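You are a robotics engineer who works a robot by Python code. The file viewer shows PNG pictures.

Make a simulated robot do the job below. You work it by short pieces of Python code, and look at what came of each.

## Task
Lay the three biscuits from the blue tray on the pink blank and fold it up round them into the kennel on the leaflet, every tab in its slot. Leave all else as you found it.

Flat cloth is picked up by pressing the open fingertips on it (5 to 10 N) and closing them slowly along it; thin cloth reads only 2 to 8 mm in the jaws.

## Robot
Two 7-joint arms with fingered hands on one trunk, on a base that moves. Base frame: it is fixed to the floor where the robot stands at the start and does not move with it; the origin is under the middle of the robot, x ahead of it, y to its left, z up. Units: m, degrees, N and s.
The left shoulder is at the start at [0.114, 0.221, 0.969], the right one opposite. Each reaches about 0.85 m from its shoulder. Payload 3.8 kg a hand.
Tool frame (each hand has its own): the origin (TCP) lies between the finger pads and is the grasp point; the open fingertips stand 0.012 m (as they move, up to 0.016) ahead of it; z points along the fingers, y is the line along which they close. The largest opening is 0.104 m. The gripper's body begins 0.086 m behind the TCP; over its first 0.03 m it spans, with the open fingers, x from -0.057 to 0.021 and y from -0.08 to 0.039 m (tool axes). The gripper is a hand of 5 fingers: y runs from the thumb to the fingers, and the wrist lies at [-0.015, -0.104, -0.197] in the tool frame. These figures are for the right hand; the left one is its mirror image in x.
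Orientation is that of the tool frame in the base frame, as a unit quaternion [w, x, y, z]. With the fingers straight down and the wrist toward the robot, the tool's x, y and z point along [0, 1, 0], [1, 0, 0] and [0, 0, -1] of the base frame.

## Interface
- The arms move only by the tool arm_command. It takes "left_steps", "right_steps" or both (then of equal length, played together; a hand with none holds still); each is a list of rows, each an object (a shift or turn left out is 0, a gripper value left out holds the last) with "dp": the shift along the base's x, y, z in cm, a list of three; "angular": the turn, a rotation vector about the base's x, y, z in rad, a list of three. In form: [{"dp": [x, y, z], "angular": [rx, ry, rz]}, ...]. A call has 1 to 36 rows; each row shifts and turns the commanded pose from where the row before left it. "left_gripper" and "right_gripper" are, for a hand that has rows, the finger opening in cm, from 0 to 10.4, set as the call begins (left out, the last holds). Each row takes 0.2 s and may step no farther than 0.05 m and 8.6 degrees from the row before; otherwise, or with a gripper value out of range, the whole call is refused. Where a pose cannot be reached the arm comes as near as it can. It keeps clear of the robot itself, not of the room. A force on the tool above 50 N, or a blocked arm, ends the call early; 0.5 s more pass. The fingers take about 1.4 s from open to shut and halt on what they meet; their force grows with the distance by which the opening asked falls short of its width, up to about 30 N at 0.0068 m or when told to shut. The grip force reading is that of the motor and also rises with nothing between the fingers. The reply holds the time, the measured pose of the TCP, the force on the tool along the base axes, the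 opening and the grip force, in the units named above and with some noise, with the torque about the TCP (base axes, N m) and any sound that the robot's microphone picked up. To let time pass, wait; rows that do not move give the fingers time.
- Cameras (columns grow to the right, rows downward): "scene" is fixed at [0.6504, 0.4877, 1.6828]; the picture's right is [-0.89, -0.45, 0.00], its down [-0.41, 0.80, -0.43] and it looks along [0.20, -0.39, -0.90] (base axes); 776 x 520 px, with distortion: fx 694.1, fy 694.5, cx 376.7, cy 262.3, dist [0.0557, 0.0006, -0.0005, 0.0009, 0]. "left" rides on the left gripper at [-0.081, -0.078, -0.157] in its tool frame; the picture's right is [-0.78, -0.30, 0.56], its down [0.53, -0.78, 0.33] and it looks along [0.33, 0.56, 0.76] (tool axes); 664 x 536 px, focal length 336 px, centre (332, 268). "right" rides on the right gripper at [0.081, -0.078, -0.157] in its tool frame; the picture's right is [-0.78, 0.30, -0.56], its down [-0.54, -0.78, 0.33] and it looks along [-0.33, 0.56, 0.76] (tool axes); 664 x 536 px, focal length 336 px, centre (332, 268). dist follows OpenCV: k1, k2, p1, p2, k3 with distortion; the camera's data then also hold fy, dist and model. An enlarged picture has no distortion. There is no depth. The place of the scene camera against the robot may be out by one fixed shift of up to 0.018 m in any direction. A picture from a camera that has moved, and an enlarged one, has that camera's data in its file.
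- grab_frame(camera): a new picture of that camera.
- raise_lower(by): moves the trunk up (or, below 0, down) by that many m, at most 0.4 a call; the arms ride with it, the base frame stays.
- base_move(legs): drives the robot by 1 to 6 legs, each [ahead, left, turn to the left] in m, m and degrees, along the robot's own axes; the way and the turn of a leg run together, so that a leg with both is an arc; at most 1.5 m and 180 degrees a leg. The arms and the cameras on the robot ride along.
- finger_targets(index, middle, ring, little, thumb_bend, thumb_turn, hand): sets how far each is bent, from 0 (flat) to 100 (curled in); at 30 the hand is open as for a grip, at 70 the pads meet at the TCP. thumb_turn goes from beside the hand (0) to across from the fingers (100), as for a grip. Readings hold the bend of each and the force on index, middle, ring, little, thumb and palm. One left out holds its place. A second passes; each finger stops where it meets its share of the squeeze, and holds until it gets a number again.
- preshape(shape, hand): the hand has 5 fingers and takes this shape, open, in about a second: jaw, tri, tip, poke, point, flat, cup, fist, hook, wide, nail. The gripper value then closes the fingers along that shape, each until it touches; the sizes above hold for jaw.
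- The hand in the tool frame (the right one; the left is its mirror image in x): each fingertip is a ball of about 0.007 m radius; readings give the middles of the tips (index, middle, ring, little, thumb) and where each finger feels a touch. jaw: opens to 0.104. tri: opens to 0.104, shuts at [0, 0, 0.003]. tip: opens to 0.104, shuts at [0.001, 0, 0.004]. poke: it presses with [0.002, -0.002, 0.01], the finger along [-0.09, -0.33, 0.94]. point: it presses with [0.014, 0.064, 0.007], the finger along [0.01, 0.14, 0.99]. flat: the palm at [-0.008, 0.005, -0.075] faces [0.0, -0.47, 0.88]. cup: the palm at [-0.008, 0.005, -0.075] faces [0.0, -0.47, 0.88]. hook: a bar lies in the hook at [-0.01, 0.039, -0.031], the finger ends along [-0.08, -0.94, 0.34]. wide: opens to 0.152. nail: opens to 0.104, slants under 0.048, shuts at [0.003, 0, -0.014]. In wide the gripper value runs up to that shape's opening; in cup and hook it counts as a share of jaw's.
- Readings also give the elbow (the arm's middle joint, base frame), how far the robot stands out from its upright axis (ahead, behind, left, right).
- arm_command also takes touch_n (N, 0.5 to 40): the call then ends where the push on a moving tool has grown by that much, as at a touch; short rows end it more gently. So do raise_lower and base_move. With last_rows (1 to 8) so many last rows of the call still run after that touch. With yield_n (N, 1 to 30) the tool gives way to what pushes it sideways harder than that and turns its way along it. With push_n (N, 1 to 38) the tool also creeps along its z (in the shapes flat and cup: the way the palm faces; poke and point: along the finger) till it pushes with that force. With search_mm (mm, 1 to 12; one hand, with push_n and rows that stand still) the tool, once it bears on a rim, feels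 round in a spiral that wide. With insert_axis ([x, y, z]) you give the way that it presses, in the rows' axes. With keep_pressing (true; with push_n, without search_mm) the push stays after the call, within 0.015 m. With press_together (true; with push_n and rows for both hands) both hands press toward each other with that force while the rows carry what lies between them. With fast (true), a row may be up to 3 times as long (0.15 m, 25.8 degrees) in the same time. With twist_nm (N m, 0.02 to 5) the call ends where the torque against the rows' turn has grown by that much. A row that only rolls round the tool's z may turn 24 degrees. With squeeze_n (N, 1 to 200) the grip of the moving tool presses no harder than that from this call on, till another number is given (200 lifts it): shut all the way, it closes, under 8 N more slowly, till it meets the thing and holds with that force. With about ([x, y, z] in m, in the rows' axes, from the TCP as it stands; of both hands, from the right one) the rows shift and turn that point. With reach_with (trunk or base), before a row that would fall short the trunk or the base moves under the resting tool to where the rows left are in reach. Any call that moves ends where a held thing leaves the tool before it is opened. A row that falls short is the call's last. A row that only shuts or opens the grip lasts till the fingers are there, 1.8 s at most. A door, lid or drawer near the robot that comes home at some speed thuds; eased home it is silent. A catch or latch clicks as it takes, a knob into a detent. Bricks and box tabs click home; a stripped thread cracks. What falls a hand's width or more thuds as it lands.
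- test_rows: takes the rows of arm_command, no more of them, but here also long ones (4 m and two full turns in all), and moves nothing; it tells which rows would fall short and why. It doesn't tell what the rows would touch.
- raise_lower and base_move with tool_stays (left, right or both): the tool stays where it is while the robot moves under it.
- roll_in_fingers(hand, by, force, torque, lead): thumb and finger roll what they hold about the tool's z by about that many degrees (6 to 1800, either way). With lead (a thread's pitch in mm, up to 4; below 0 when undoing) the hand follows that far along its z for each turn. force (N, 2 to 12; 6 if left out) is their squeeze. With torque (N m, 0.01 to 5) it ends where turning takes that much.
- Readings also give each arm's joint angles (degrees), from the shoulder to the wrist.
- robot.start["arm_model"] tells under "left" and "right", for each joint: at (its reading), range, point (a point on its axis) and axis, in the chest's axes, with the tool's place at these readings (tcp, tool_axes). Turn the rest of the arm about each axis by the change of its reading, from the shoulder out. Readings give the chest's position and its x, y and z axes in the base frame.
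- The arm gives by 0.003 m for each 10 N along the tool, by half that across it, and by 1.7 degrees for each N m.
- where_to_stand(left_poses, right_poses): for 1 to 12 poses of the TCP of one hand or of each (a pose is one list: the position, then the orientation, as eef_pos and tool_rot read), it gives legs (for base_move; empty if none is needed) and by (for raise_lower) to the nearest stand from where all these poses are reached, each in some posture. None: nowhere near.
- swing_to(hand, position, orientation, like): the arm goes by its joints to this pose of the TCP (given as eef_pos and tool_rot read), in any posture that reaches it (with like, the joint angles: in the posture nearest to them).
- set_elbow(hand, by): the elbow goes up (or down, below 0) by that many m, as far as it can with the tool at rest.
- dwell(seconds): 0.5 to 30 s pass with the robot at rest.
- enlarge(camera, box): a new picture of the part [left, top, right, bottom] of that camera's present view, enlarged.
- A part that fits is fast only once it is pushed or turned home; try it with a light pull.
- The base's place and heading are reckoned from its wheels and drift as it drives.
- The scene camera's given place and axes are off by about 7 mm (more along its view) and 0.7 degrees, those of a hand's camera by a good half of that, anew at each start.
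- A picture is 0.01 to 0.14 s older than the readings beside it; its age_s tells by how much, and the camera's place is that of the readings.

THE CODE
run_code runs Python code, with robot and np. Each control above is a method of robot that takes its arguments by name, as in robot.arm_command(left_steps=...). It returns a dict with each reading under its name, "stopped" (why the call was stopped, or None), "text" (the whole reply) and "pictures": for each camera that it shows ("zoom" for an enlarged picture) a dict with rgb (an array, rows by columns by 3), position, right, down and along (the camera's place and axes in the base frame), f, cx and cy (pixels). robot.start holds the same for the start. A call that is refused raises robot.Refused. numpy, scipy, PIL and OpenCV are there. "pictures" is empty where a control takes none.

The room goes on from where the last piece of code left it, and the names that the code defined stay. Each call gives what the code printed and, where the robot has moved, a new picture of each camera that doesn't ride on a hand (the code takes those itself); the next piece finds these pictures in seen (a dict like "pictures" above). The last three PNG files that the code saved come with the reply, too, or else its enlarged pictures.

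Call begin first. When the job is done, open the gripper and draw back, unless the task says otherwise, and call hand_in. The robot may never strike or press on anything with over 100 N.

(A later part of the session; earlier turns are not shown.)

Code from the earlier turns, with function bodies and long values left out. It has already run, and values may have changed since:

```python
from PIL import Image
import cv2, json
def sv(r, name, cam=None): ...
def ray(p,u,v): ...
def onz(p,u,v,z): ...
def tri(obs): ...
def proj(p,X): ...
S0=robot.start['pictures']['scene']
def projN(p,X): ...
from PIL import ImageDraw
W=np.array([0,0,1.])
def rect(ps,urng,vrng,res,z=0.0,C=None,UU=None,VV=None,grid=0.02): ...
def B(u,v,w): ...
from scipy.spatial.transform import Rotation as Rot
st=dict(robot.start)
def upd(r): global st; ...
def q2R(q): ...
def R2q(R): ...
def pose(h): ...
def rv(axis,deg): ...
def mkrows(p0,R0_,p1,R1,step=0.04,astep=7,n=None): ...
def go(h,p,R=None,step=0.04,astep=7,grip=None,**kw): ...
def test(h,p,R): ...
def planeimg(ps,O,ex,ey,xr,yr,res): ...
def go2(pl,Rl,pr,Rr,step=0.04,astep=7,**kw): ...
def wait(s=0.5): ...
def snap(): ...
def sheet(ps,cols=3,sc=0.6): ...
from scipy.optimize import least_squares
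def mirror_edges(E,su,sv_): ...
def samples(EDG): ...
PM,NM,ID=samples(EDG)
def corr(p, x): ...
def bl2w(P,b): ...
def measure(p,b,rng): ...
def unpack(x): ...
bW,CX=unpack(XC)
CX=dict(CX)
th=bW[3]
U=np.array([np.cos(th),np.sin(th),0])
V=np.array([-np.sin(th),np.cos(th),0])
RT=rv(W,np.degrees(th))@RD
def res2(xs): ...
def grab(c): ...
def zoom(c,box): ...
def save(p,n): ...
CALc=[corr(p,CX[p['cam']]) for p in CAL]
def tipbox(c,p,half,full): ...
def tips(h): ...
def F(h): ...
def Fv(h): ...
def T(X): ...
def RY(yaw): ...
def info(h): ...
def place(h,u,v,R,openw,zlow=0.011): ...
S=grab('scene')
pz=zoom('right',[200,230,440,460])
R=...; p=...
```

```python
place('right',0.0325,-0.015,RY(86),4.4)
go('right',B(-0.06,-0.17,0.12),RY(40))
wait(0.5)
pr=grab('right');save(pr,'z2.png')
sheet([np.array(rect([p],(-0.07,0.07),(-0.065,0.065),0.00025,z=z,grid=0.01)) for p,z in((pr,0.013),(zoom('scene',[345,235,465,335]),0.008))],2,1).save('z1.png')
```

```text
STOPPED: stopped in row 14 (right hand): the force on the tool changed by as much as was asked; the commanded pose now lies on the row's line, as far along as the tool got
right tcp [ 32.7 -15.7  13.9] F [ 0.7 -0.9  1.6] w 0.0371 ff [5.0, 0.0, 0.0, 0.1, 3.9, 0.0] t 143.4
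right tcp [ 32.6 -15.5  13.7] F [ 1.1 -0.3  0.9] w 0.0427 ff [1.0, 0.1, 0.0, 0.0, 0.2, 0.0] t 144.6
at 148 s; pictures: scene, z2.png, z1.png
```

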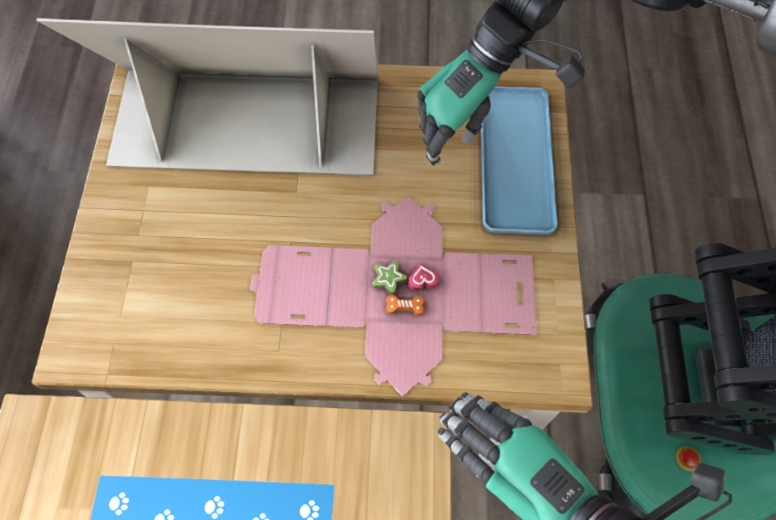

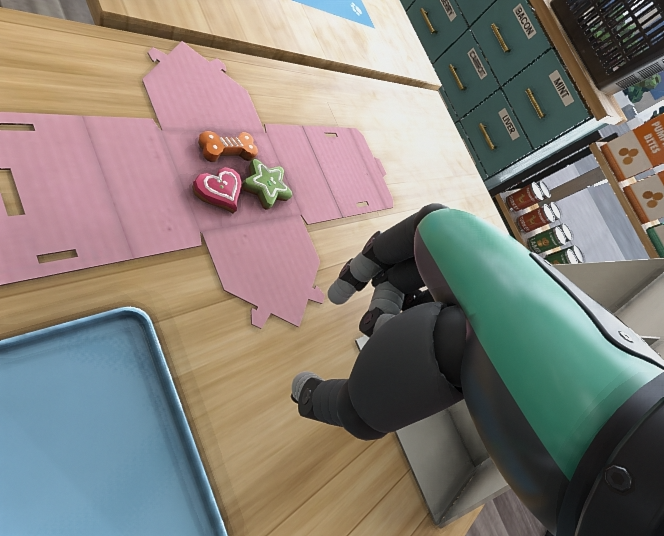

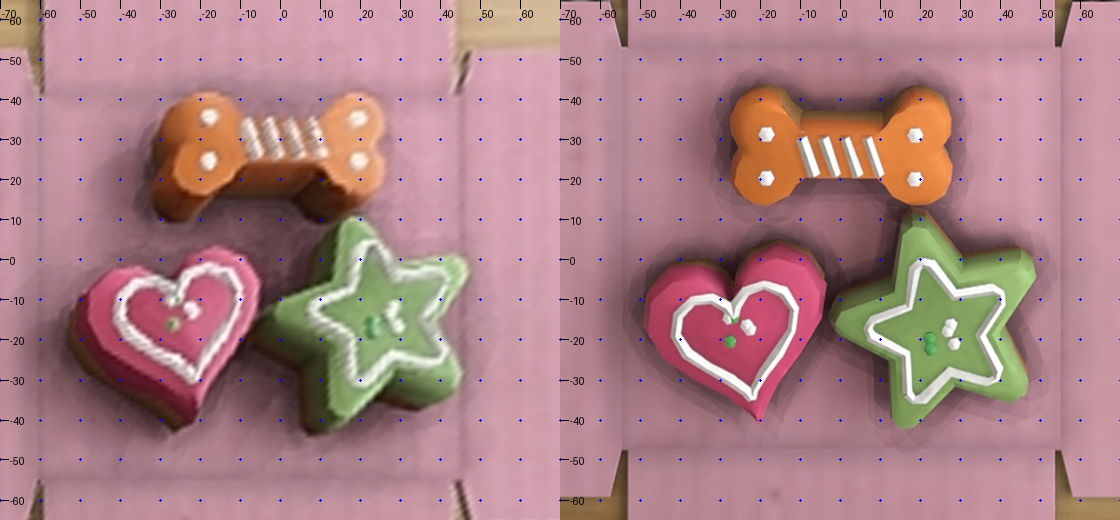

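```python
go2(B(-0.10,0.22,0.17),rv(W,-50)@rv(V,-40)@RT,B(-0.10,-0.06,0.21),RY(10))
upd(robot.preshape(shape='nail',hand='right'))
upd(robot.arm_command(right_steps=[{},{}],right_gripper=4))
wait(0.5)
full=grab('left');save(full,'z3.png')
p,R=pose('right');print(R.T@(full['position']-p))
def toolview(h,cam,yr,zr,res,xoff=0.0,grid=0.005,half=55):
    p,R=pose(h);full=grab(cam)
    c=p+R@np.array([xoff,np.mean(yr),np.mean(zr)])
    z=zoom(cam,tipbox(cam,c,half,full))
    ys=np.arange(yr[0],yr[1],res);zs=np.arange(zr[0],zr[1],res);yy,zz=np.meshgrid(ys,zs)
    X=p+np.stack([np.full_like(yy,xoff),yy,zz],-1)@R.T
    mx,my=projN(z,X);im=cv2.remap(z['rgb'],mx.astype(np.float32),my.astype(np.float32),cv2.INTER_CUBIC)
    im=np.clip(255*(im/255.)**0.6,0,255).astype(np.uint8)
    I=Image.fromarray(im);d=ImageDraw.Draw(I)
    for g in np.arange(np.ceil(yr[0]/grid)*grid,yr[1],grid):
        x=(g-yr[0])/res;d.text((x+2,2),'%d'%round(g*1000),fill=(255,0,0))
        for g2 in np.arange(np.ceil(zr[0]/grid)*grid,zr[1],grid):
            y=(g2-zr[0])/res;d.point([(x,y),(x+1,y),(x-1,y),(x,y+1),(x,y-1)],fill=(0,0,255))
    for g in np.arange(np.ceil(zr[0]/grid)*grid,zr[1],grid): d.text((2,(g-zr[0])/res-5),'%d'%round(g*1000),fill=(255,0,0))
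    for t in np.array(st[h+'_fingertips'])[[0,4]]:
        x=(t[1]-yr[0])/res;y=(t[2]-zr[0])/res;r=0.007/res;d.ellipse([x-r,y-r,x+r,y+r],outline=(0,255,0))
    return I
toolview('right','left',(-0.07,0.07),(-0.07,0.01),0.0001,0.002,half=100).save('z1.png')
print(st['right_fingertips'],st['right_bend'])
```

```text
[ 0.3755 -0.1028 -0.0265]
[[0.001, 0.027, -0.0145], [-0.0085, -0.0029, -0.0468], [-0.0247, -0.0067, -0.0545], [-0.0363, -0.0091, -0.0615], [0.0004, -0.0281, -0.0153]] [65.0, 93.0, 95.0, 96.0, 43.0, 100.0]
at 153 s; pictures: scene, z3.png, z1.png
```

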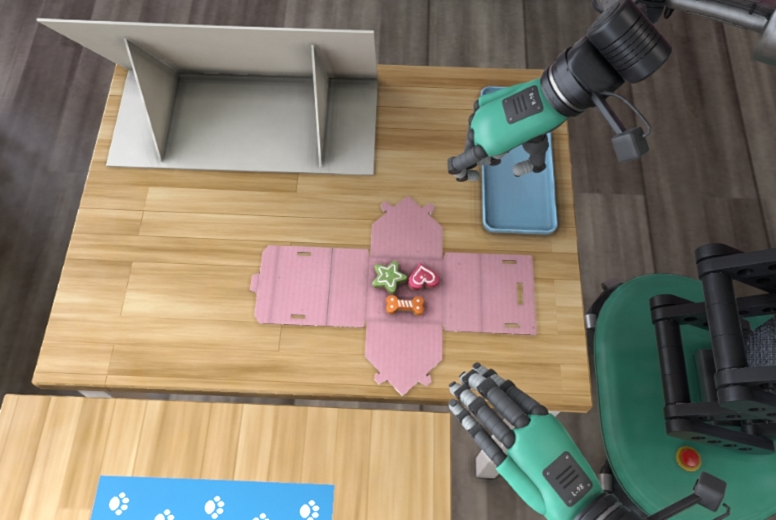

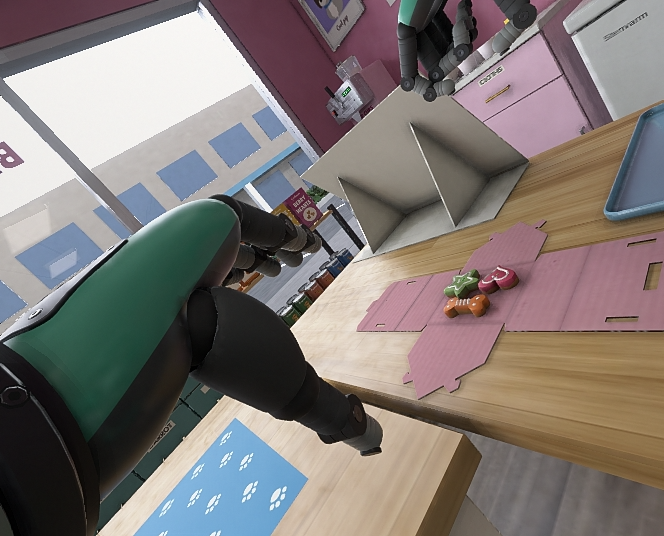

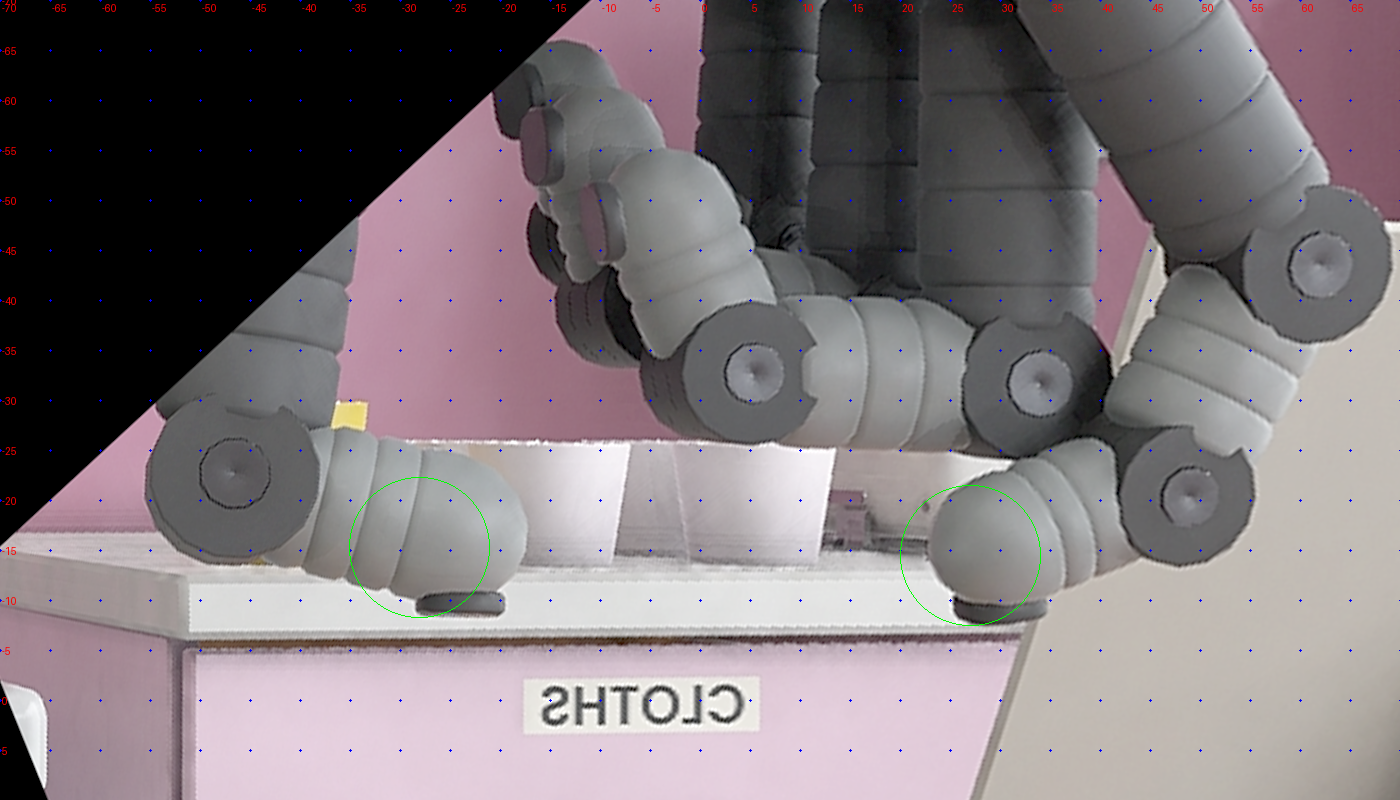

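```python
go2(B(-0.16,0.17,0.18),RY(-20)@np.eye(3),B(-0.17,-0.15,0.19),RY(20))
r=upd(robot.base_move(legs=[[0.08,0,0.8]]))
print(st['robot x, y, heading'],st['stands out'],T(st['chest position']))
def fitblank(ps,b,rngs=(8,5,3,3),fixz=False):
    b=np.array(b,float)
    for rng in rngs:
        Ms=[measure(p,b,rng) for p in ps]
        def rs(y):
            bb=np.r_[y[0],y[1],b[2] if fixz else y[2],y[3],b[4]];X=bl2w(PM,bb)
            return np.concatenate([np.sum((np.stack(projN(p,X[m[:,0].astype(int)]),1)-m[:,1:3])*m[:,3:5],1) for p,m in zip(ps,Ms) if len(m)])
        s=least_squares(rs,b[:4],loss='soft_l1',f_scale=0.5,x_scale=[.001,.001,.001,.01]);b[:2]=s.x[:2];b[3]=s.x[3]
        if not fixz:b[2]=s.x[2]
    print('fit',[len(m) for m in Ms],'med',np.median(np.abs(s.fun)).round(2),'uvz',(T(b[:3])*1000).round(1),'yaw',np.degrees(b[3]-th).round(2))
    return b
ps=[]
for u,yaw,pit in((-0.08,20,15),(-0.04,30,0)):
    go2(B(u,0.17,0.16),rv(W,-yaw)@rv(V,-pit)@RT,B(u-0.02,-0.14,0.17),rv(W,yaw)@rv(V,-pit)@RT)
    wait(0.5);ps+=[grab('left'),grab('right')]
for p in ps: fitblank([p],bW,fixz=True)
b1=fitblank(ps,bW)
```

```text
go2 left err mm 4.2 deg 0.2
[0.275, -0.1319, 25.6] [0.573, 0.383, 0.481, 0.521] [-0.5093 -0.0078  0.27  ]
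fit [134] med 0.22 uvz [ 1.6 -1.6  1.9] yaw -0.07
fit [144] med 0.17 uvz [ 0.1 -0.7  1.9] yaw -0.02
fit [138] med 0.19 uvz [ 1.3 -0.7  1.9] yaw -0.01
fit [146] med 0.18 uvz [0.5 1.1 1.9] yaw 0.04
fit [134, 142, 138, 145] med 0.61 uvz [ 0.2 -0.4  3.2] yaw 0.02
at 161 s; pictures: scene
```

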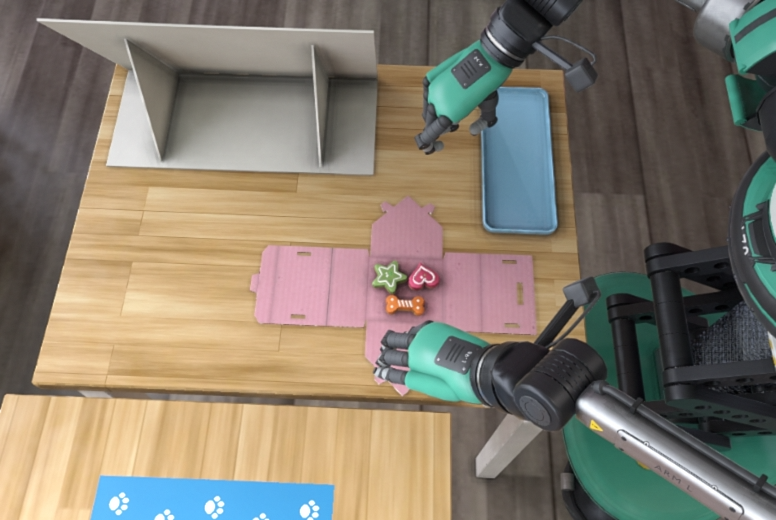

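```python
def tipgo(h,i,P,R=None,tp=None,**kw):
    if R is None: R=pose(h)[1]
    t=np.array(st[h+'_fingertips'][i]) if tp is None else np.array(tp)
    return go(h,P-R@t,R,**kw)
def tipfine(h,i,P,R,tp=None,tol=0.0008,n=3):
    t=np.array(st[h+'_fingertips'][i]) if tp is None else np.array(tp)
    for k in range(n):
        p,Rm=pose(h)
        if np.linalg.norm(p+Rm@t-P)<tol: break
        tipgo(h,i,P,R,tp=t,step=0.01)
upd(robot.preshape(shape='point',hand='left'))
RPL=rv(W,-25)@rv(V,-5)@RT
go('right',B(-0.03,-0.19,0.12),RY(80))
tipgo('left',0,B(-0.043,0.013,0.08),RPL)
tipgo('left',0,B(-0.043,0.013,0.025),RPL,step=0.015)
tipfine('left',0,B(-0.043,0.013,0.022),RPL)
print(T(tips('left'))*1000,st['left_joint angles'])
tipgo('left',0,B(-0.043,0.013,0.004),RPL,step=0.001,touch_n=2)
r=upd(robot.arm_command(left_steps=[{}]*6,push_n=9,keep_pressing=True))
print(r['text'].split('\n')[-1]);info('left');print(T(tips('left'))*1000,st.get('left_touch'))
save(grab('right'),'z1.png')
```

```text
[[-41.6307  13.9689  21.5119]
 [-97.4116  62.9684  76.5373]
 [-93.1627  79.0824  80.065 ]
 [-89.185   90.0343  84.572 ]
 [-71.859   21.313   49.3989]] [-38.2, 137.1, 48.2, 134.0, 45.6, -46.9, 87.1]
chest axes: [[0.8517, 0.4072, -0.3299], [-0.4314, 0.9021, -0.0002], [0.2975, 0.1424, 0.944]]
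left tcp [-91.4  47.4  -0.3] F [-1.8  2.   9. ] w 0.0962 ff [8.1, 0.0, 0.0, 0.0, 0.0, 0.0] t 175.3
[[-39.514   10.0482   6.2431]
 [-99.8753  60.902   56.6576]
 [-95.6602  77.0478  60.0791]
 [-91.741   88.043   64.5318]
 [-73.9384  18.9146  30.41  ]] [[-0.0144, 0.0637, 0.0037], None, None, None, None]
at 175 s; pictures: scene, z1.png
```

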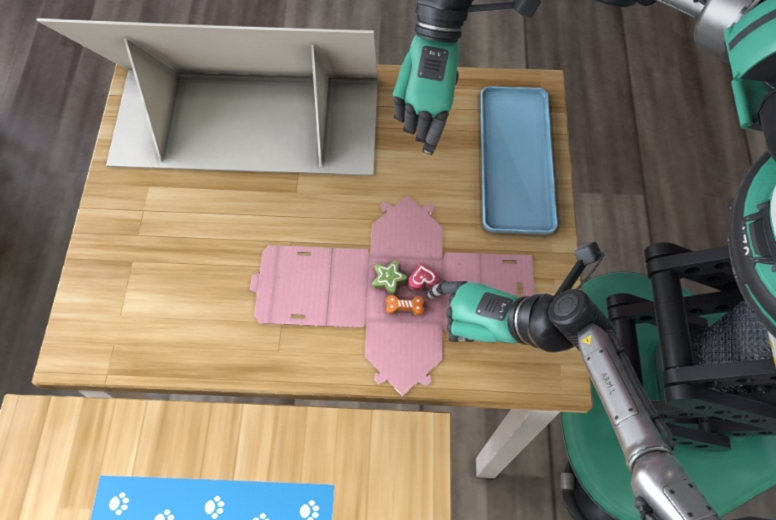

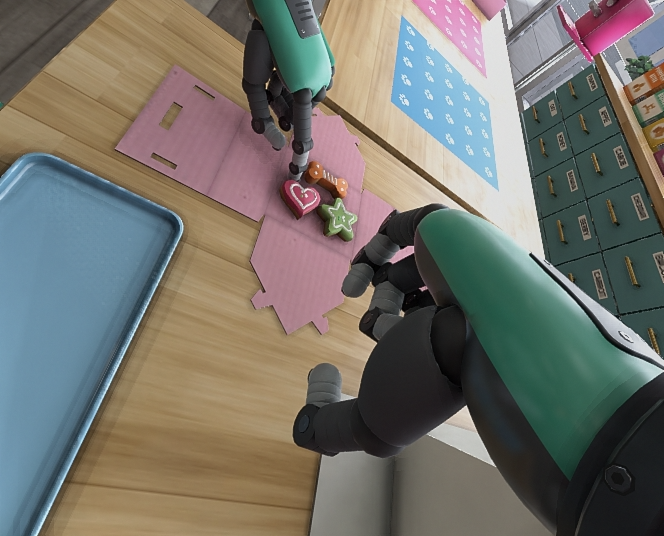

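```python
Sg=corr(S0,CX['scene'])
print('stand top corner',T(tri([(Sg,375,32),(CALc[7],*proj(CALc[7],B(0.055,-0.30,0.26)))])[0]), T(onz(Sg,375,32,0.74+0.26)))
go('right',B(-0.02,-0.16,0.10),RY(45))
r=upd(robot.finger_targets(hand='right',index=93))
print(st['right_fingertips'],st['right_bend'])
R45=RY(45);d45=(U+V)/np.sqrt(2)
E=B(-0.0065,-0.152,0)   # point on the slope edge
tipgo('right',4,E-d45*0.016+0.03*W,R45,step=0.02)
tipfine('right',4,E-d45*0.016+0.014*W,R45)
print(T(tips('right'))*1000)
tipgo('right',4,E-d45*0.016+0.002*W,R45,step=0.0007,touch_n=1.5)
print(T(tips('right'))*1000,st.get('right_touch'));info('right');info('left')
def near(cam,P,half=50,name=None):
    full=grab(cam);z=zoom(cam,tipbox(cam,P,half,full))
    if name: save(z,name)
    return z
near('right',E,55,'z1.png');near('left',E,55,'z2.png');
```

```text
stand top corner [ 0.0482 -0.2719  0.2546] [ 0.0543 -0.2401  0.26  ]
[[0.0049, 0.0209, -0.0176], [-0.0085, -0.0029, -0.0468], [-0.0247, -0.0067, -0.0545], [-0.0363, -0.0091, -0.0615], [0.0004, -0.0281, -0.0153]] [72.0, 93.0, 95.0, 96.0, 43.0, 100.0]
[[   0.6402 -140.54     28.8946]
 [   7.1583 -152.9305   43.407 ]
 [  15.885  -167.0886   51.1247]
 [  22.3568 -177.0006   58.1381]
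 [ -16.8823 -164.4073   11.8345]]
STOPPED: stopped in row 10 (right hand): the force on the tool changed by as much as was asked; the commanded pose now lies on the row's line, as far along as the tool got
[[  -4.8739 -143.6308   31.042 ]
 [   6.4643 -150.0253   39.2849]
 [  15.2273 -164.1898   46.9494]
 [  21.7381 -174.1047   53.9225]
 [ -17.8622 -161.4988    7.9308]] [[0.0028, 0.0315, 0.0118], None, None, None, None]
right tcp [   2.3 -142.    -7.5] F [-0.1  0.4  0. ] w 0.0166 ff [0.1, 0.1, 0.1, 0.1, 0.1, 0.1] t 185.1
left tcp [-90.1  48.    0.4] F [-2.5  1.   9.7] w 0.0 ff [9.1, 0.1, 0.0, 0.0, 0.1, 0.0] t 185.1
at 185 s; pictures: scene, z1.png, z2.png
```

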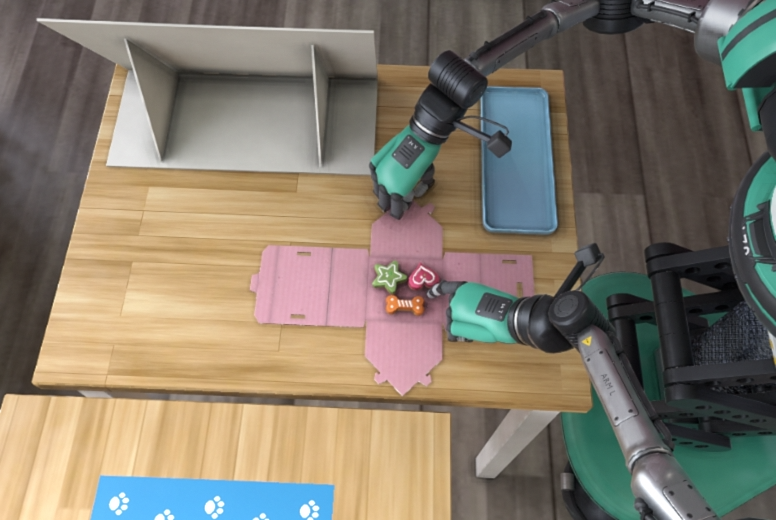

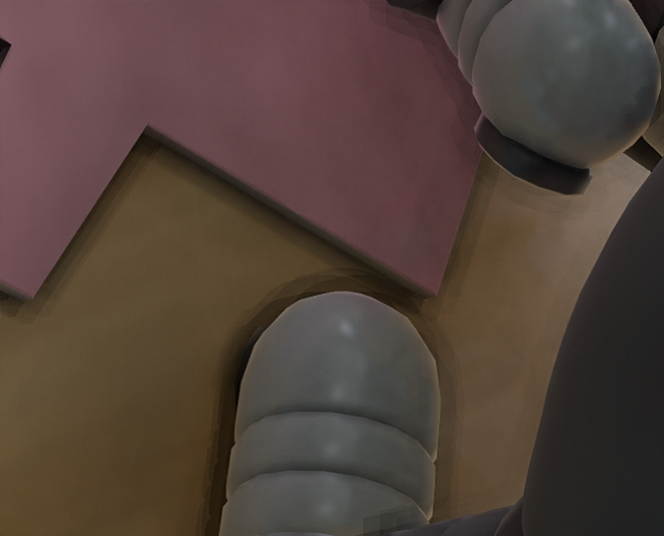

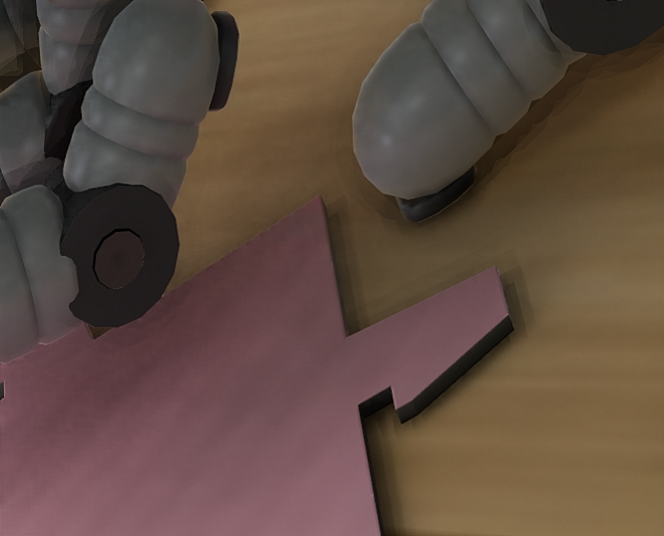

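```python
def upd(r):
    global st
    if 'left_eef_pos' in r:
        for h in('left','right'): st[h+'_touch']=None
    for k,v in r.items():
        if k not in('pictures',): st[k]=v
    if r.get('stopped'): print('STOPPED:',r['stopped'][:110])
    t=r.get('text','')
    for ln in t.split('\n'):
        if any(w in ln.lower() for w in('sound','click','thud','crack','heard')): print('SOUND:',ln)
    return r
def row(d,w=(0,0,0)): return {'dp':[float(x*100) for x in d],'angular':[float(x) for x in w]}
def touches(h):
    p,R=pose(h);t=st.get(h+'_touch')
    return None if t is None else [None if a is None else (T(p+R@np.array(a))*1000).round(1).tolist() for a in t]
def rep(h,i):
    print(h,'tip',(T(tips(h)[i])*1000).round(1),'F',Fv(h).round(1),'ff',st[h+'_finger forces'],'touch',[t for t in (touches(h) or []) if t])
r=upd(robot.arm_command(right_steps=[{}]*4,push_n=2));rep('right',4)
r=upd(robot.arm_command(right_steps=[row(d45*0.001)]*6+[{}]*2,push_n=2));rep('right',4)
for k in range(3):
    r=upd(robot.arm_command(right_steps=[row(d45*0.0005)]*3+[{}]*3,push_n=2));rep('right',4)
rep('left',0)
near('right',E,45,'z1.png');near('left',E,40,'z2.png');
```

```text
right tip [ -18.7 -160.7    6.8] F [0.5 0.2 1.4] ff [0.1, 0.0, 0.0, 0.0, 1.9, 0.1] touch [[-17.7, -161.4, 0.2]]
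right tip [ -15.1 -158.1    8.2] F [-0.3 -1.4  2.6] ff [0.1, 0.1, 0.0, 0.0, 1.9, 0.0] touch [[-13.9, -158.5, 0.3]]
right tip [ -13.4 -156.7    6.4] F [-0.1 -1.8  2.7] ff [0.0, 0.0, 0.1, 0.0, 2.0, 0.0] touch [[-12.1, -157.6, -0.7]]
right tip [ -12.7 -155.7    6.8] F [-0.8 -0.5  1.6] ff [0.1, 0.0, 0.0, 0.0, 2.2, 0.0] touch [[-11.3, -156.0, -0.4]]
right tip [ -10.9 -154.3    7. ] F [-1.4 -1.7  0.2] ff [0.1, 0.0, 0.0, 0.0, 2.5, 0.0] touch [[-6.3, -154.0, -0.4]]
left tip [-39.    9.1   8. ] F [-1.2  1.4  9.2] ff [9.2, 0.0, 0.1, 0.0, 0.0, 0.0] touch [[-38.6, 7.4, 2.5]]
at 193 s; pictures: scene, z1.png, z2.png
```

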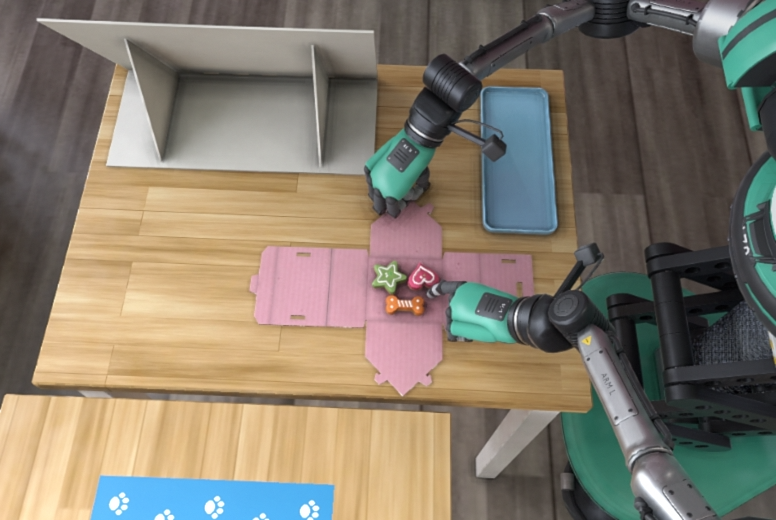

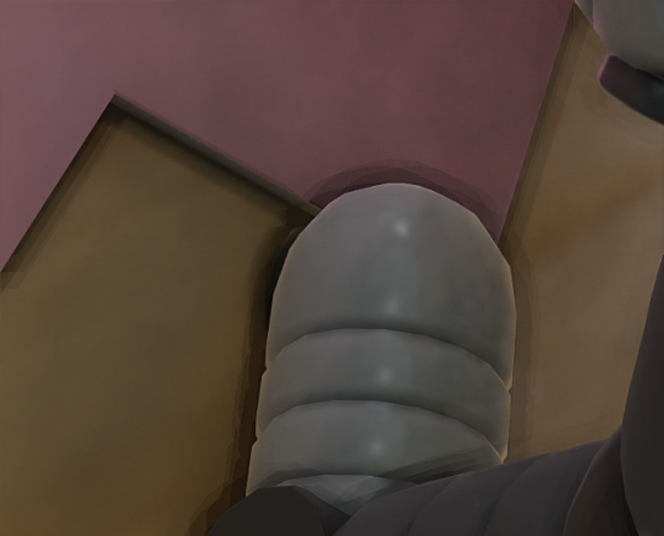

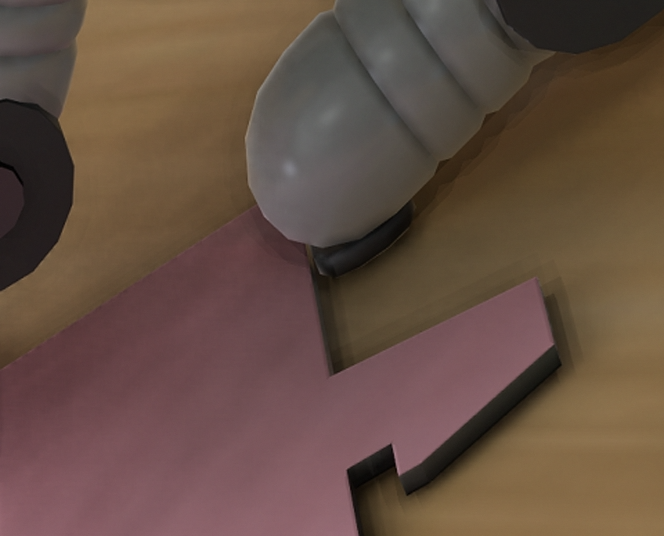

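```python
r=upd(robot.arm_command(right_steps=[row(V*0.0005+W*0.0002)]*3+[{}]*2));rep('right',4)
r=upd(robot.arm_command(right_steps=[row(V*0.00025+W*0.001)]*8+[{}]*2));rep('right',4)
near('right',E,45,'z1.png');near('left',E,60,'z2.png');
```

```text
right tip [ -10.2 -152.8    8.4] F [-0.8 -0.6 -0.8] ff [0.0, 0.1, 0.0, 0.1, 1.1, 0.0] touch [[-5.2, -151.8, 0.2]]
right tip [ -10.1 -150.3   16.5] F [-1.1 -1.1  0.6] ff [0.1, 0.1, 0.1, 0.0, 1.1, 0.0] touch [[-4.2, -149.3, 8.2]]
at 196 s; pictures: scene, z1.png, z2.png
```

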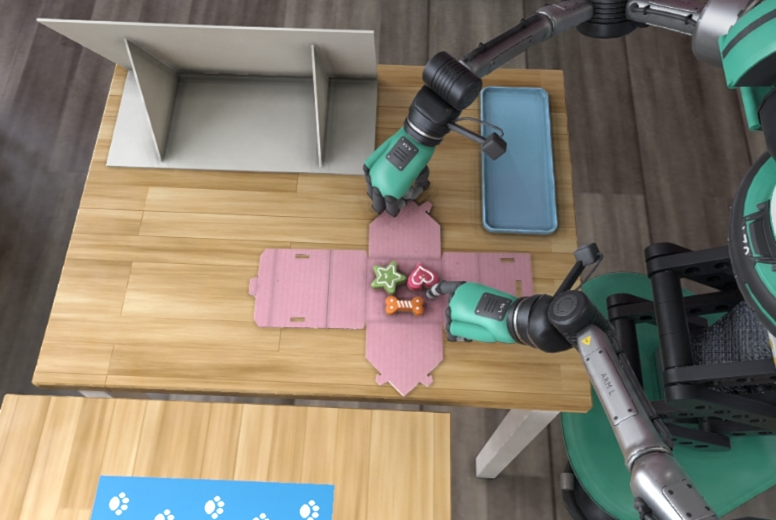

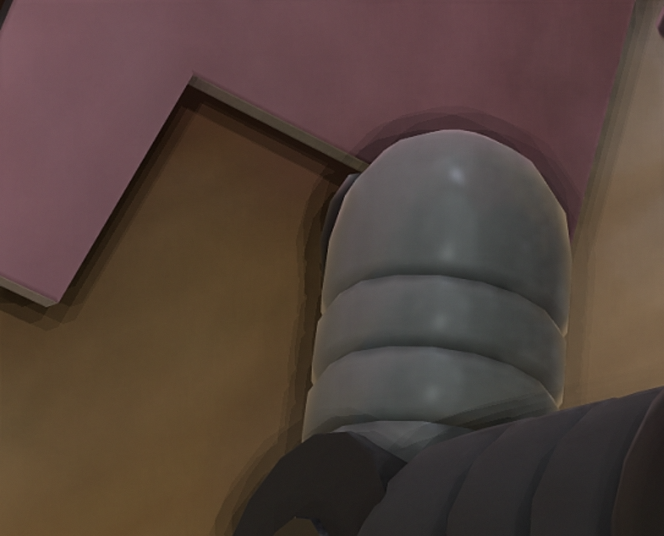

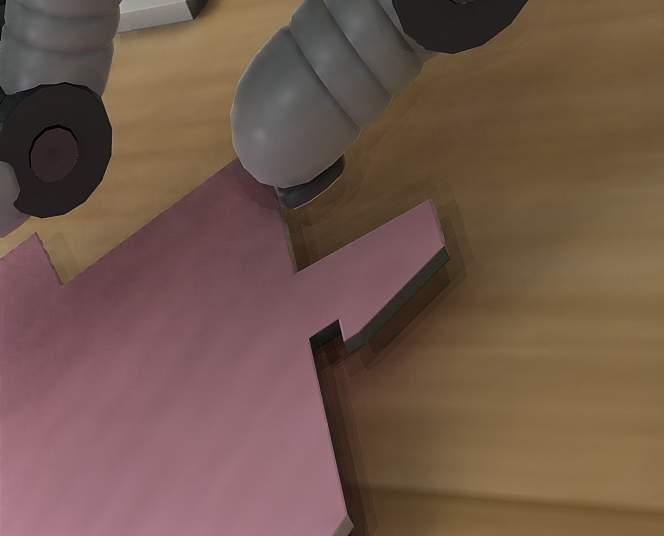

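```python
def arc_pts(c,axis,P0,dang,dr=0.0,n=10):
    # points on an arc about line (c,axis) starting at P0; radius changes by dr in all
    axis=np.array(axis,float);d=P0-c;ax=(d@axis)*axis;rad=d-ax;r0=np.linalg.norm(rad);out=[]
    for k in range(1,n+1):
        out.append(c+ax+rv(axis,dang*k/n)@rad*(r0+dr*k/n)/r0)
    return out
def arc(h,P0,c,axis,dang,dr=0.0,n=10,rot=0.0,extra=0,**kw):
    # moves the tool point now at P0 along the arc; the hand turns by rot deg about axis
    p,R=pose(h);tp=R.T@(P0-p);rows=[];pp=p;Rp=R
    for k,P in enumerate(arc_pts(c,axis,P0,dang,dr,n)):
        Rn=rv(axis,rot*(k+1)/n)@R;pn=P-Rn@tp
        rows.append(row(pn-pp,Rot.from_matrix(Rn@Rp.T).as_rotvec()));pp=pn;Rp=Rn
    return upd(robot.arm_command(**{h+'_steps':rows+[{}]*extra},**kw))
def tw(h,i):
    p,R=pose(h);t=st.get(h+'_touch')
    return None if (t is None or t[i] is None) else p+R@np.array(t[i])
HR=B(0,-0.0496,0.001)
P0=tw('right',4)
arc('right',P0,HR,-U,10,-0.001,n=8,extra=2);rep('right',4)
P0=tw('right',4)
if P0 is not None:
    arc('right',P0,HR,-U,11,-0.001,n=8,extra=2);rep('right',4)
save(grab('right'),'z1.png');save(grab('left'),'z2.png')
```

```text
right tip [ -10.7 -147.    32.2] F [-0.4  0.4  0.3] ff [0.0, 0.0, 0.1, 0.0, 0.0, 0.1] touch []
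at 198 s; pictures: scene, z1.png, z2.png
```

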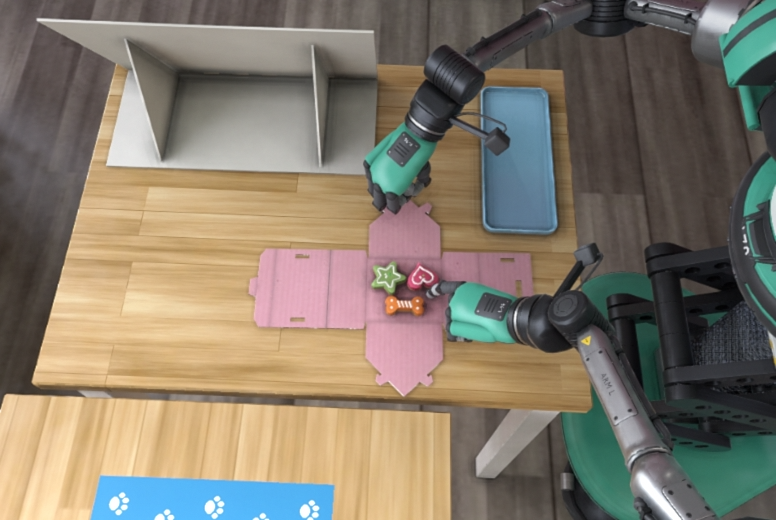

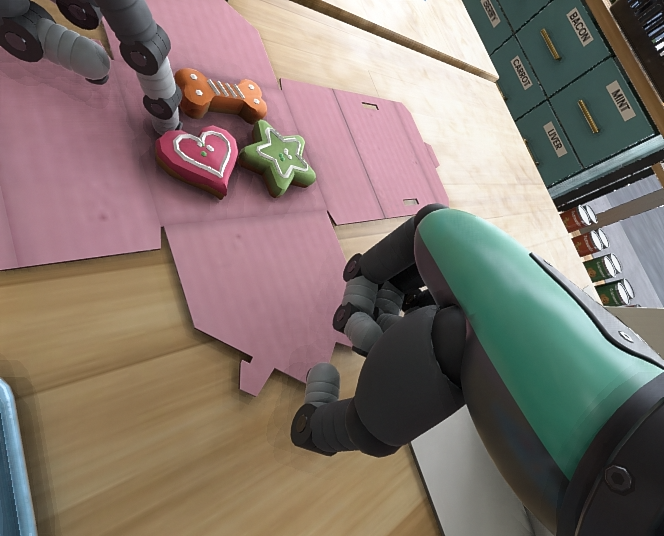

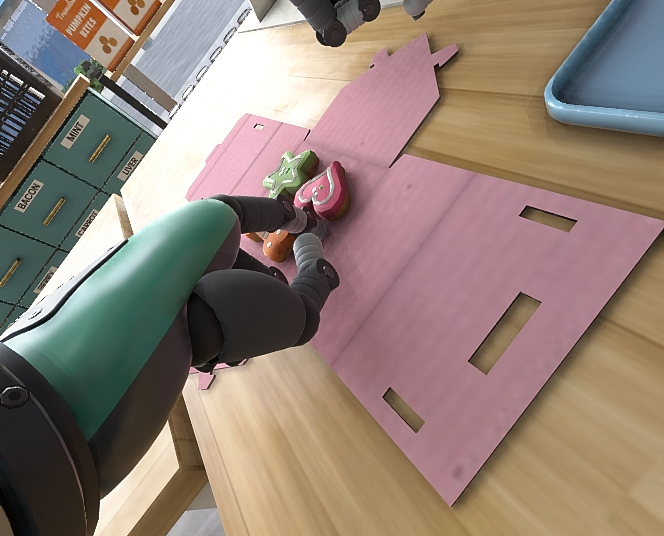

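```python
SC=0.9944
HU,HV=55.5*SC,50.7*SC
def gable_poly(long):
    hk=[(31.3,77.2),(33.6,79.6),(37.0,76.5),(42.0,88.8),(35.3,96.3),(21.3,87.0)] if long else [(31.3,77.2),(33.6,79.6),(37.0,76.5),(39.0,86.0),(32.6,93.2),(21.3,87.0)]
    r=[(53.9,0),(53.9,54.3)]+hk+[(0,108.0)]
    return np.array(r+[(-a,b) for a,b in r[-2::-1]])
WALL=np.array([(50.4,0),(62.35,3.2),(62.35,55.0),(-62.35,55.0),(-62.35,3.2),(-50.4,0)])
ROOFA=np.array([(62.35,0),(62.35,76.6),(-62.35,76.6),(-62.35,0)])
ROOFB=np.array([(62.35,0),(62.35,80.6),(-62.35,80.6),(-62.35,0)])
FLAP=np.array([(62.35,0),(62.35,16.3),(50.4,24.5),(-50.4,24.5),(-62.35,16.3),(-62.35,0)])
TAB=np.array([(16,0),(12,11),(-12,11),(-16,0)])
def rectp(a0,a1,b0,b1): return np.array([(a0,b0),(a1,b0),(a1,b1),(a0,b1)])
SLA=[rectp(47.3,53.2,32.2,53),rectp(-53.2,-47.3,32.2,53),rectp(-17.4,17.4,52,60.6)]
SLB=[rectp(47.3,53.2,32.2,53),rectp(-53.2,-47.3,32.2,53)]
M0=dict(u=0.,v=0.,yaw=0.,gR=0.,gL=0.,wA=0.,rA=0.,wB=0.,rB=0.,fl=0.,tb=0.,z=1.9)
def frames(m):
    Rb=rv(W,m['yaw']);eu=Rb@U;ev=Rb@V;O=B(m['u']/1000,m['v']/1000,m['z']/1000)
    def d(e,a): return e*np.cos(np.radians(a))+W*np.sin(np.radians(a))
    f={}
    f['base']=(O,eu,ev)
    f['gR']=(O-ev*HV/1000,eu,d(-ev,m['gR']));f['gL']=(O+ev*HV/1000,eu,d(ev,m['gL']))
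    for s,k in((-1,'A'),(1,'B')):
        o=O+s*eu*HU/1000;a=m['w'+k];f['w'+k]=(o,ev,d(s*eu,a))
        o=o+d(s*eu,a)*0.055;a+=m['r'+k];f['r'+k]=(o,ev,d(s*eu,a))
        if k=='B':
            o=o+d(eu,a)*0.0806;a+=m['fl'];f['fl']=(o,ev,d(eu,a))
            o=o+d(eu,a)*0.0245;a+=m['tb'];f['tb']=(o,ev,d(eu,a))
    return f
def pt(m,k,a,b):
    o,e1,e2=frames(m)[k];return o+e1*a/1000+e2*b/1000
POLY={'base':[rectp(-HU,HU,-HV,HV)],'gR':[gable_poly(True)],'gL':[gable_poly(False)],'wA':[WALL],'wB':[WALL],'rA':[ROOFA]+SLA,'rB':[ROOFB]+SLB,'fl':[FLAP],'tb':[TAB]}
def overlay(p,m,keys=None,col=(0,0,255)):
    im=p['rgb'].copy();f=frames(m)
    for k in keys or POLY:
        o,e1,e2=f[k]
        for P in POLY[k]:
            X=o+P[:,:1]*e1/1000+P[:,1:]*e2/1000
            if np.any((X-p['position'])@p['along']<0.02): continue
            xy=np.stack(projN(p,X),1)
            cv2.polylines(im,[np.round(xy*16).astype(np.int32)],True,col,1,cv2.LINE_AA,4)
    return im
def fitpts(m,obs,free):
    # obs: (picture,panel,a,b,px,py)
    m=dict(m)
    def rs(y):
        mm=dict(m,**dict(zip(free,y)));r=[]
        for p,k,a,b,px,py in obs:
            X=pt(mm,k,a,b);r+=list((proj(p,X)-[px,py])*((X-p['position'])@p['along'])/p['f']*1000)
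        return r
    s=least_squares(rs,[m[k] for k in free]);m.update(zip(free,map(float,s.x)))
    print({k:round(m[k],2) for k in free},'res mm',np.round(s.fun,1));return m
pr=grab('right');pl=grab('left');ps_=zoom('scene',[230,180,560,410])
b1=np.array(bW);b1[3]+=np.radians(1.4)
b1=fitblank([ps_],b1,rngs=(10,6,4),fixz=True)
m=dict(M0,u=T(b1[:3])[0]*1000,v=T(b1[:3])[1]*1000,yaw=np.degrees(b1[3]-th))
sheet([overlay(pr,m),overlay(pl,m)],2,1).save('z1.png');save(overlay(ps_,m),'z2.png')
```

```text
fit [137] med 0.13 uvz [1.5 0.8 1.9] yaw 1.33
at 198 s; pictures: z1.png, z2.png
```

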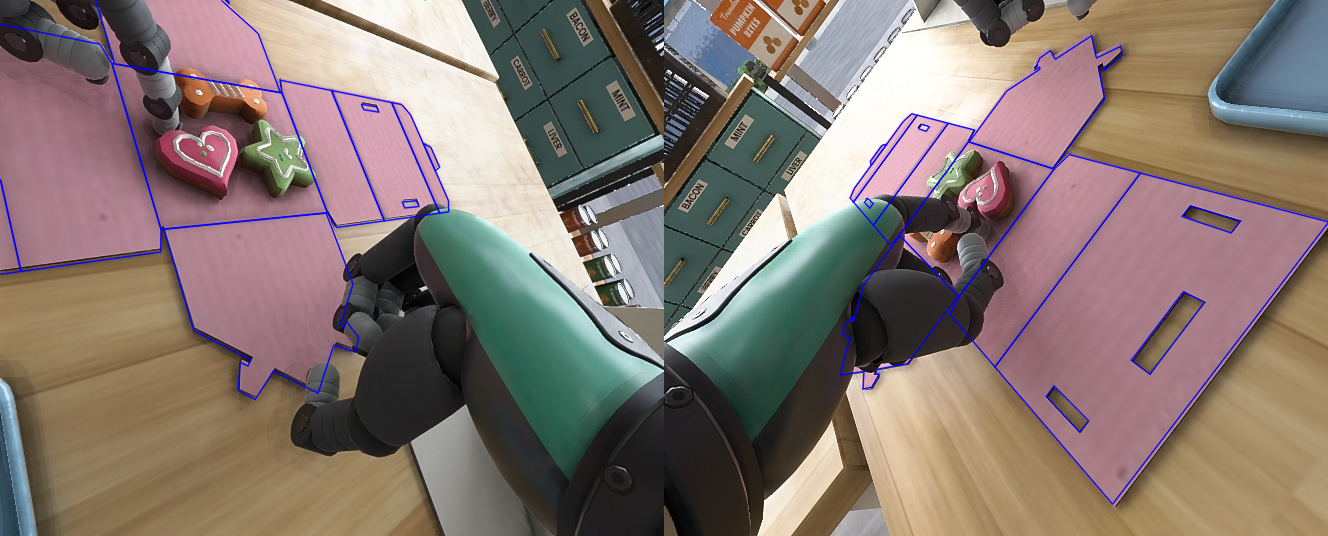

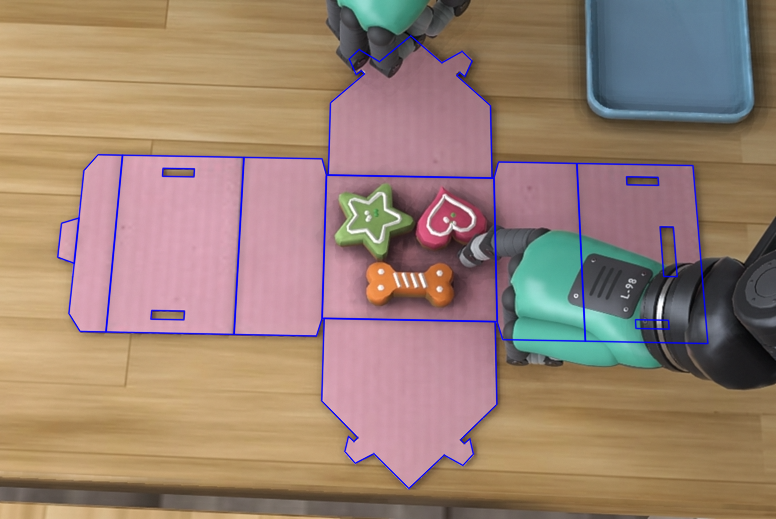

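```python
R80=RY(85);dd=rv(W,85)@U
K=pt(m,'gR',-21.3,87.0);K[2]=0.740;print(T(K))
tipgo('right',4,K-dd*0.024+0.03*W,R80,step=0.02,astep=5)
tipfine('right',4,K-dd*0.024+0.014*W,R80)
tipgo('right',4,K-dd*0.024+0.002*W,R80,step=0.0007,touch_n=1.5);rep('right',4)
r=upd(robot.arm_command(right_steps=[{}]*3,push_n=1.5));rep('right',4)
t=T(tips('right')[4]);du=T(K)[0]-0.001-t[0]
r=upd(robot.arm_command(right_steps=[row(dd*0.001+U*du/10)]*10+[{}]*2,push_n=1.5));rep('right',4)
for k in range(6):
    r=upd(robot.arm_command(right_steps=[row(dd*0.0005)]*2+[{}]*2,push_n=1.5));rep('right',4)
    if st['right_finger forces'][4]>4: break
near('right',K,45,'z1.png');near('left',K,40,'z2.png');
```

```text
[-0.0166 -0.1371  0.    ]
STOPPED: stopped in row 11 (right hand): the force on the tool changed by as much as was asked; the commanded pose now 
right tip [ -16.7 -161.3    7.3] F [-0.2  0.4  0.7] ff [0.1, 0.0, 0.0, 0.1, 0.0, 0.0] touch []
right tip [ -16.6 -161.3    7. ] F [-0.3 -0.2  3.4] ff [0.0, 0.1, 0.0, 0.0, 1.6, 0.1] touch [[-15.1, -161.9, -1.2]]
right tip [ -17.  -151.5    9.3] F [-0.4 -0.3  0.5] ff [0.1, 0.0, 0.0, 0.1, 0.6, 0.0] touch [[-16.8, -152.0, 1.1]]
right tip [ -16.9 -151.9    7.5] F [-0.7 -0.1  1.4] ff [0.1, 0.1, 0.0, 0.0, 1.7, 0.0] touch [[-15.1, -152.5, -0.5]]
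right tip [ -17.2 -150.3    7.2] F [0.1 0.2 2.4] ff [0.0, 0.0, 0.0, 0.1, 2.2, 0.0] touch [[-16.0, -150.2, -1.0]]
right tip [ -17.  -149.     7.7] F [-0.1 -1.1  2.1] ff [0.0, 0.1, 0.0, 0.0, 2.0, 0.1] touch [[-15.8, -149.5, 0.0]]
right tip [ -17.  -148.3    9. ] F [0.3 0.4 0.5] ff [0.0, 0.0, 0.1, 0.0, 0.6, 0.1] touch [[-17.0, -148.9, 0.6]]
right tip [ -17.3 -146.6    7.5] F [-0.4 -0.7  1. ] ff [0.1, 0.0, 0.0, 0.0, 2.5, 0.0] touch [[-15.6, -146.4, -1.0]]
right tip [ -16.  -144.9    7.9] F [ 0.  -0.9  1.3] ff [0.0, 0.1, 0.0, 0.1, 3.0, 0.0] touch [[-13.4, -143.6, 0.3]]
at 215 s; pictures: scene, z1.png, z2.png
```

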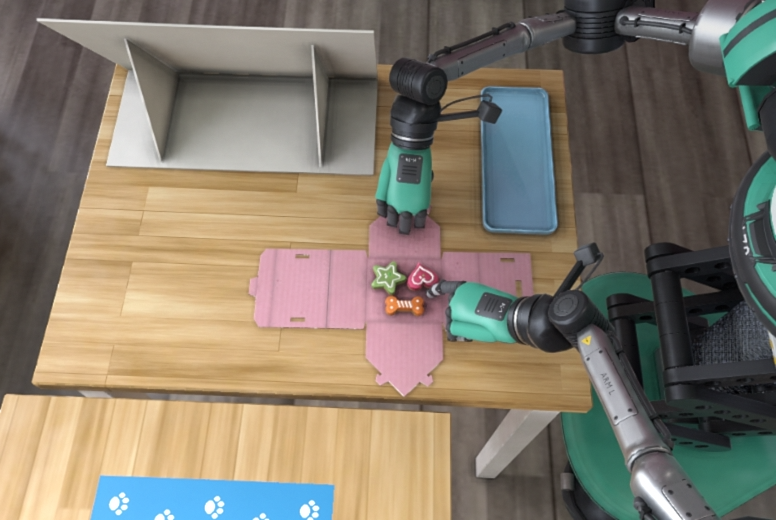

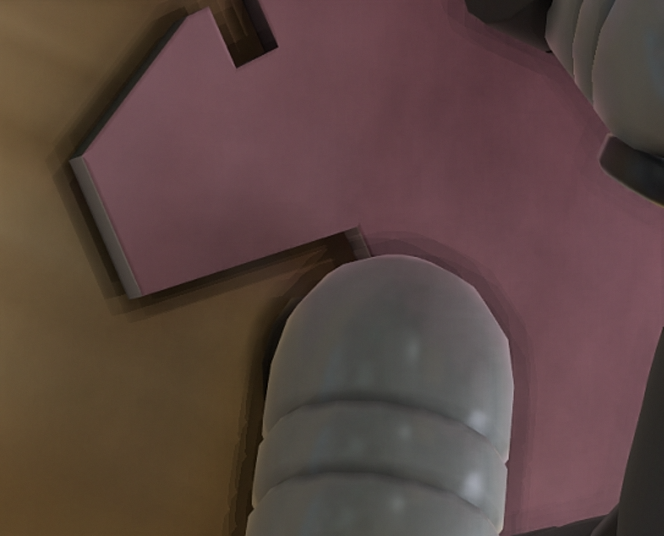

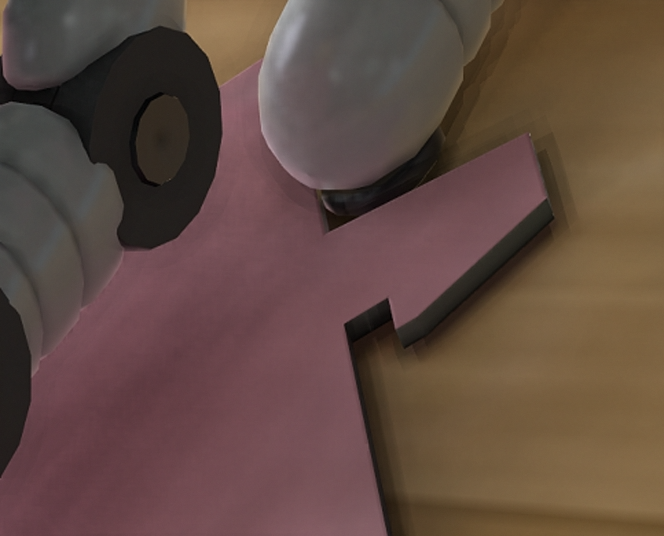

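```python
def ffor(h,i): return st[h+'_finger forces'][i]
def follow(h,i,c,axis,tp,total,dstep=2.5,Ft=3.5,gain=0.0003,rot=0.0,lost=2,maxin=0.006,verbose=True):
    # tp: contact point in the tool frame; turn about (c,axis), keep the radial push near Ft
    done=0;nl=0;cum=0
    while done<total-1e-6:
        p,R=pose(h);P0=p+R@tp;f=ffor(h,i)
        dr=float(np.clip(gain*(f-Ft),-0.0009,0.0007));cum+=dr
        r=arc(h,P0,c,axis,dstep,dr,n=3,rot=rot*dstep,extra=0);done+=dstep
        p,R=pose(h);d=p+R@tp-c;d=d-(d@axis)*axis
        if verbose: print('ang %.1f r %.1f'%(np.degrees(np.arctan2(d[2],np.linalg.norm(d[:2]))),np.linalg.norm(d)*1000),'f',ffor(h,i),'F',Fv(h).round(1),'tt',None if tw(h,i) is None else (np.array(st[h+'_touch'][i])-st[h+'_fingertips'][i]).round(4)*1000)
        nl=nl+1 if ffor(h,i)<0.25 else 0
        if nl>=lost or r.get('stopped') or cum<-maxin: print('end',nl,cum);return False
    return True
r=upd(robot.arm_command(right_steps=[row(V*0.0005+W*0.0002)]*2+[{}]*2));rep('right',4)
for k in range(4):
    if ffor('right',4)>4: break
    r=upd(robot.arm_command(right_steps=[row(V*0.0004)]*2+[{}]*2));rep('right',4)
HR=pt(m,'gR',-20,0);HR[2]=0.741;AX=-(rv(W,m['yaw'])@U)
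TPN=np.array(st['right_fingertips'][4])+[0,0.005,0.007]
follow('right',4,HR,AX,TPN,15,dstep=2.5,Ft=4)
near('right',tips('right')[4],80,'z1.png');save(grab('left'),'z2.png');
```

```text
right tip [ -17.5 -145.6    7.9] F [-0.2 -2.   1.8] ff [0.0, 0.0, 0.0, 0.0, 3.8, 0.1] touch [[-14.7, -144.5, 0.9]]
right tip [ -16.2 -147.1    7.8] F [-1.  -2.2  0.6] ff [0.0, 0.0, 0.0, 0.0, 3.5, 0.1] touch [[-14.4, -142.3, 1.1]]
right tip [ -15.9 -146.9    7.7] F [-0.9 -3.9  1.8] ff [0.0, 0.1, 0.0, 0.1, 5.2, 0.0] touch [[-14.2, -142.9, 0.8]]
ang 1.7 r 90.9 f 4.0 F [ 0.  -2.2  0.4] tt [-2.6  4.9  6.2]
ang 4.3 r 89.7 f 5.0 F [-0.7 -2.4 -0.2] tt [-3.1  4.8  5.3]
ang 7.1 r 89.4 f 5.0 F [-0.4 -1.3 -0.3] tt [-2.3  5.3  7. ]
ang 9.2 r 89.9 f 4.0 F [-1.8 -0.5 -0.9] tt [-2.9  5.4  6.5]
ang 11.4 r 89.1 f 3.3 F [-1.4 -0.1 -0.1] tt [-1.6  4.8  5.6]
ang 14.0 r 89.4 f 2.3 F [ 0.3 -1.5  0.3] tt [-2.3  5.5  6.2]
at 224 s; pictures: scene, z1.png, z2.png
```

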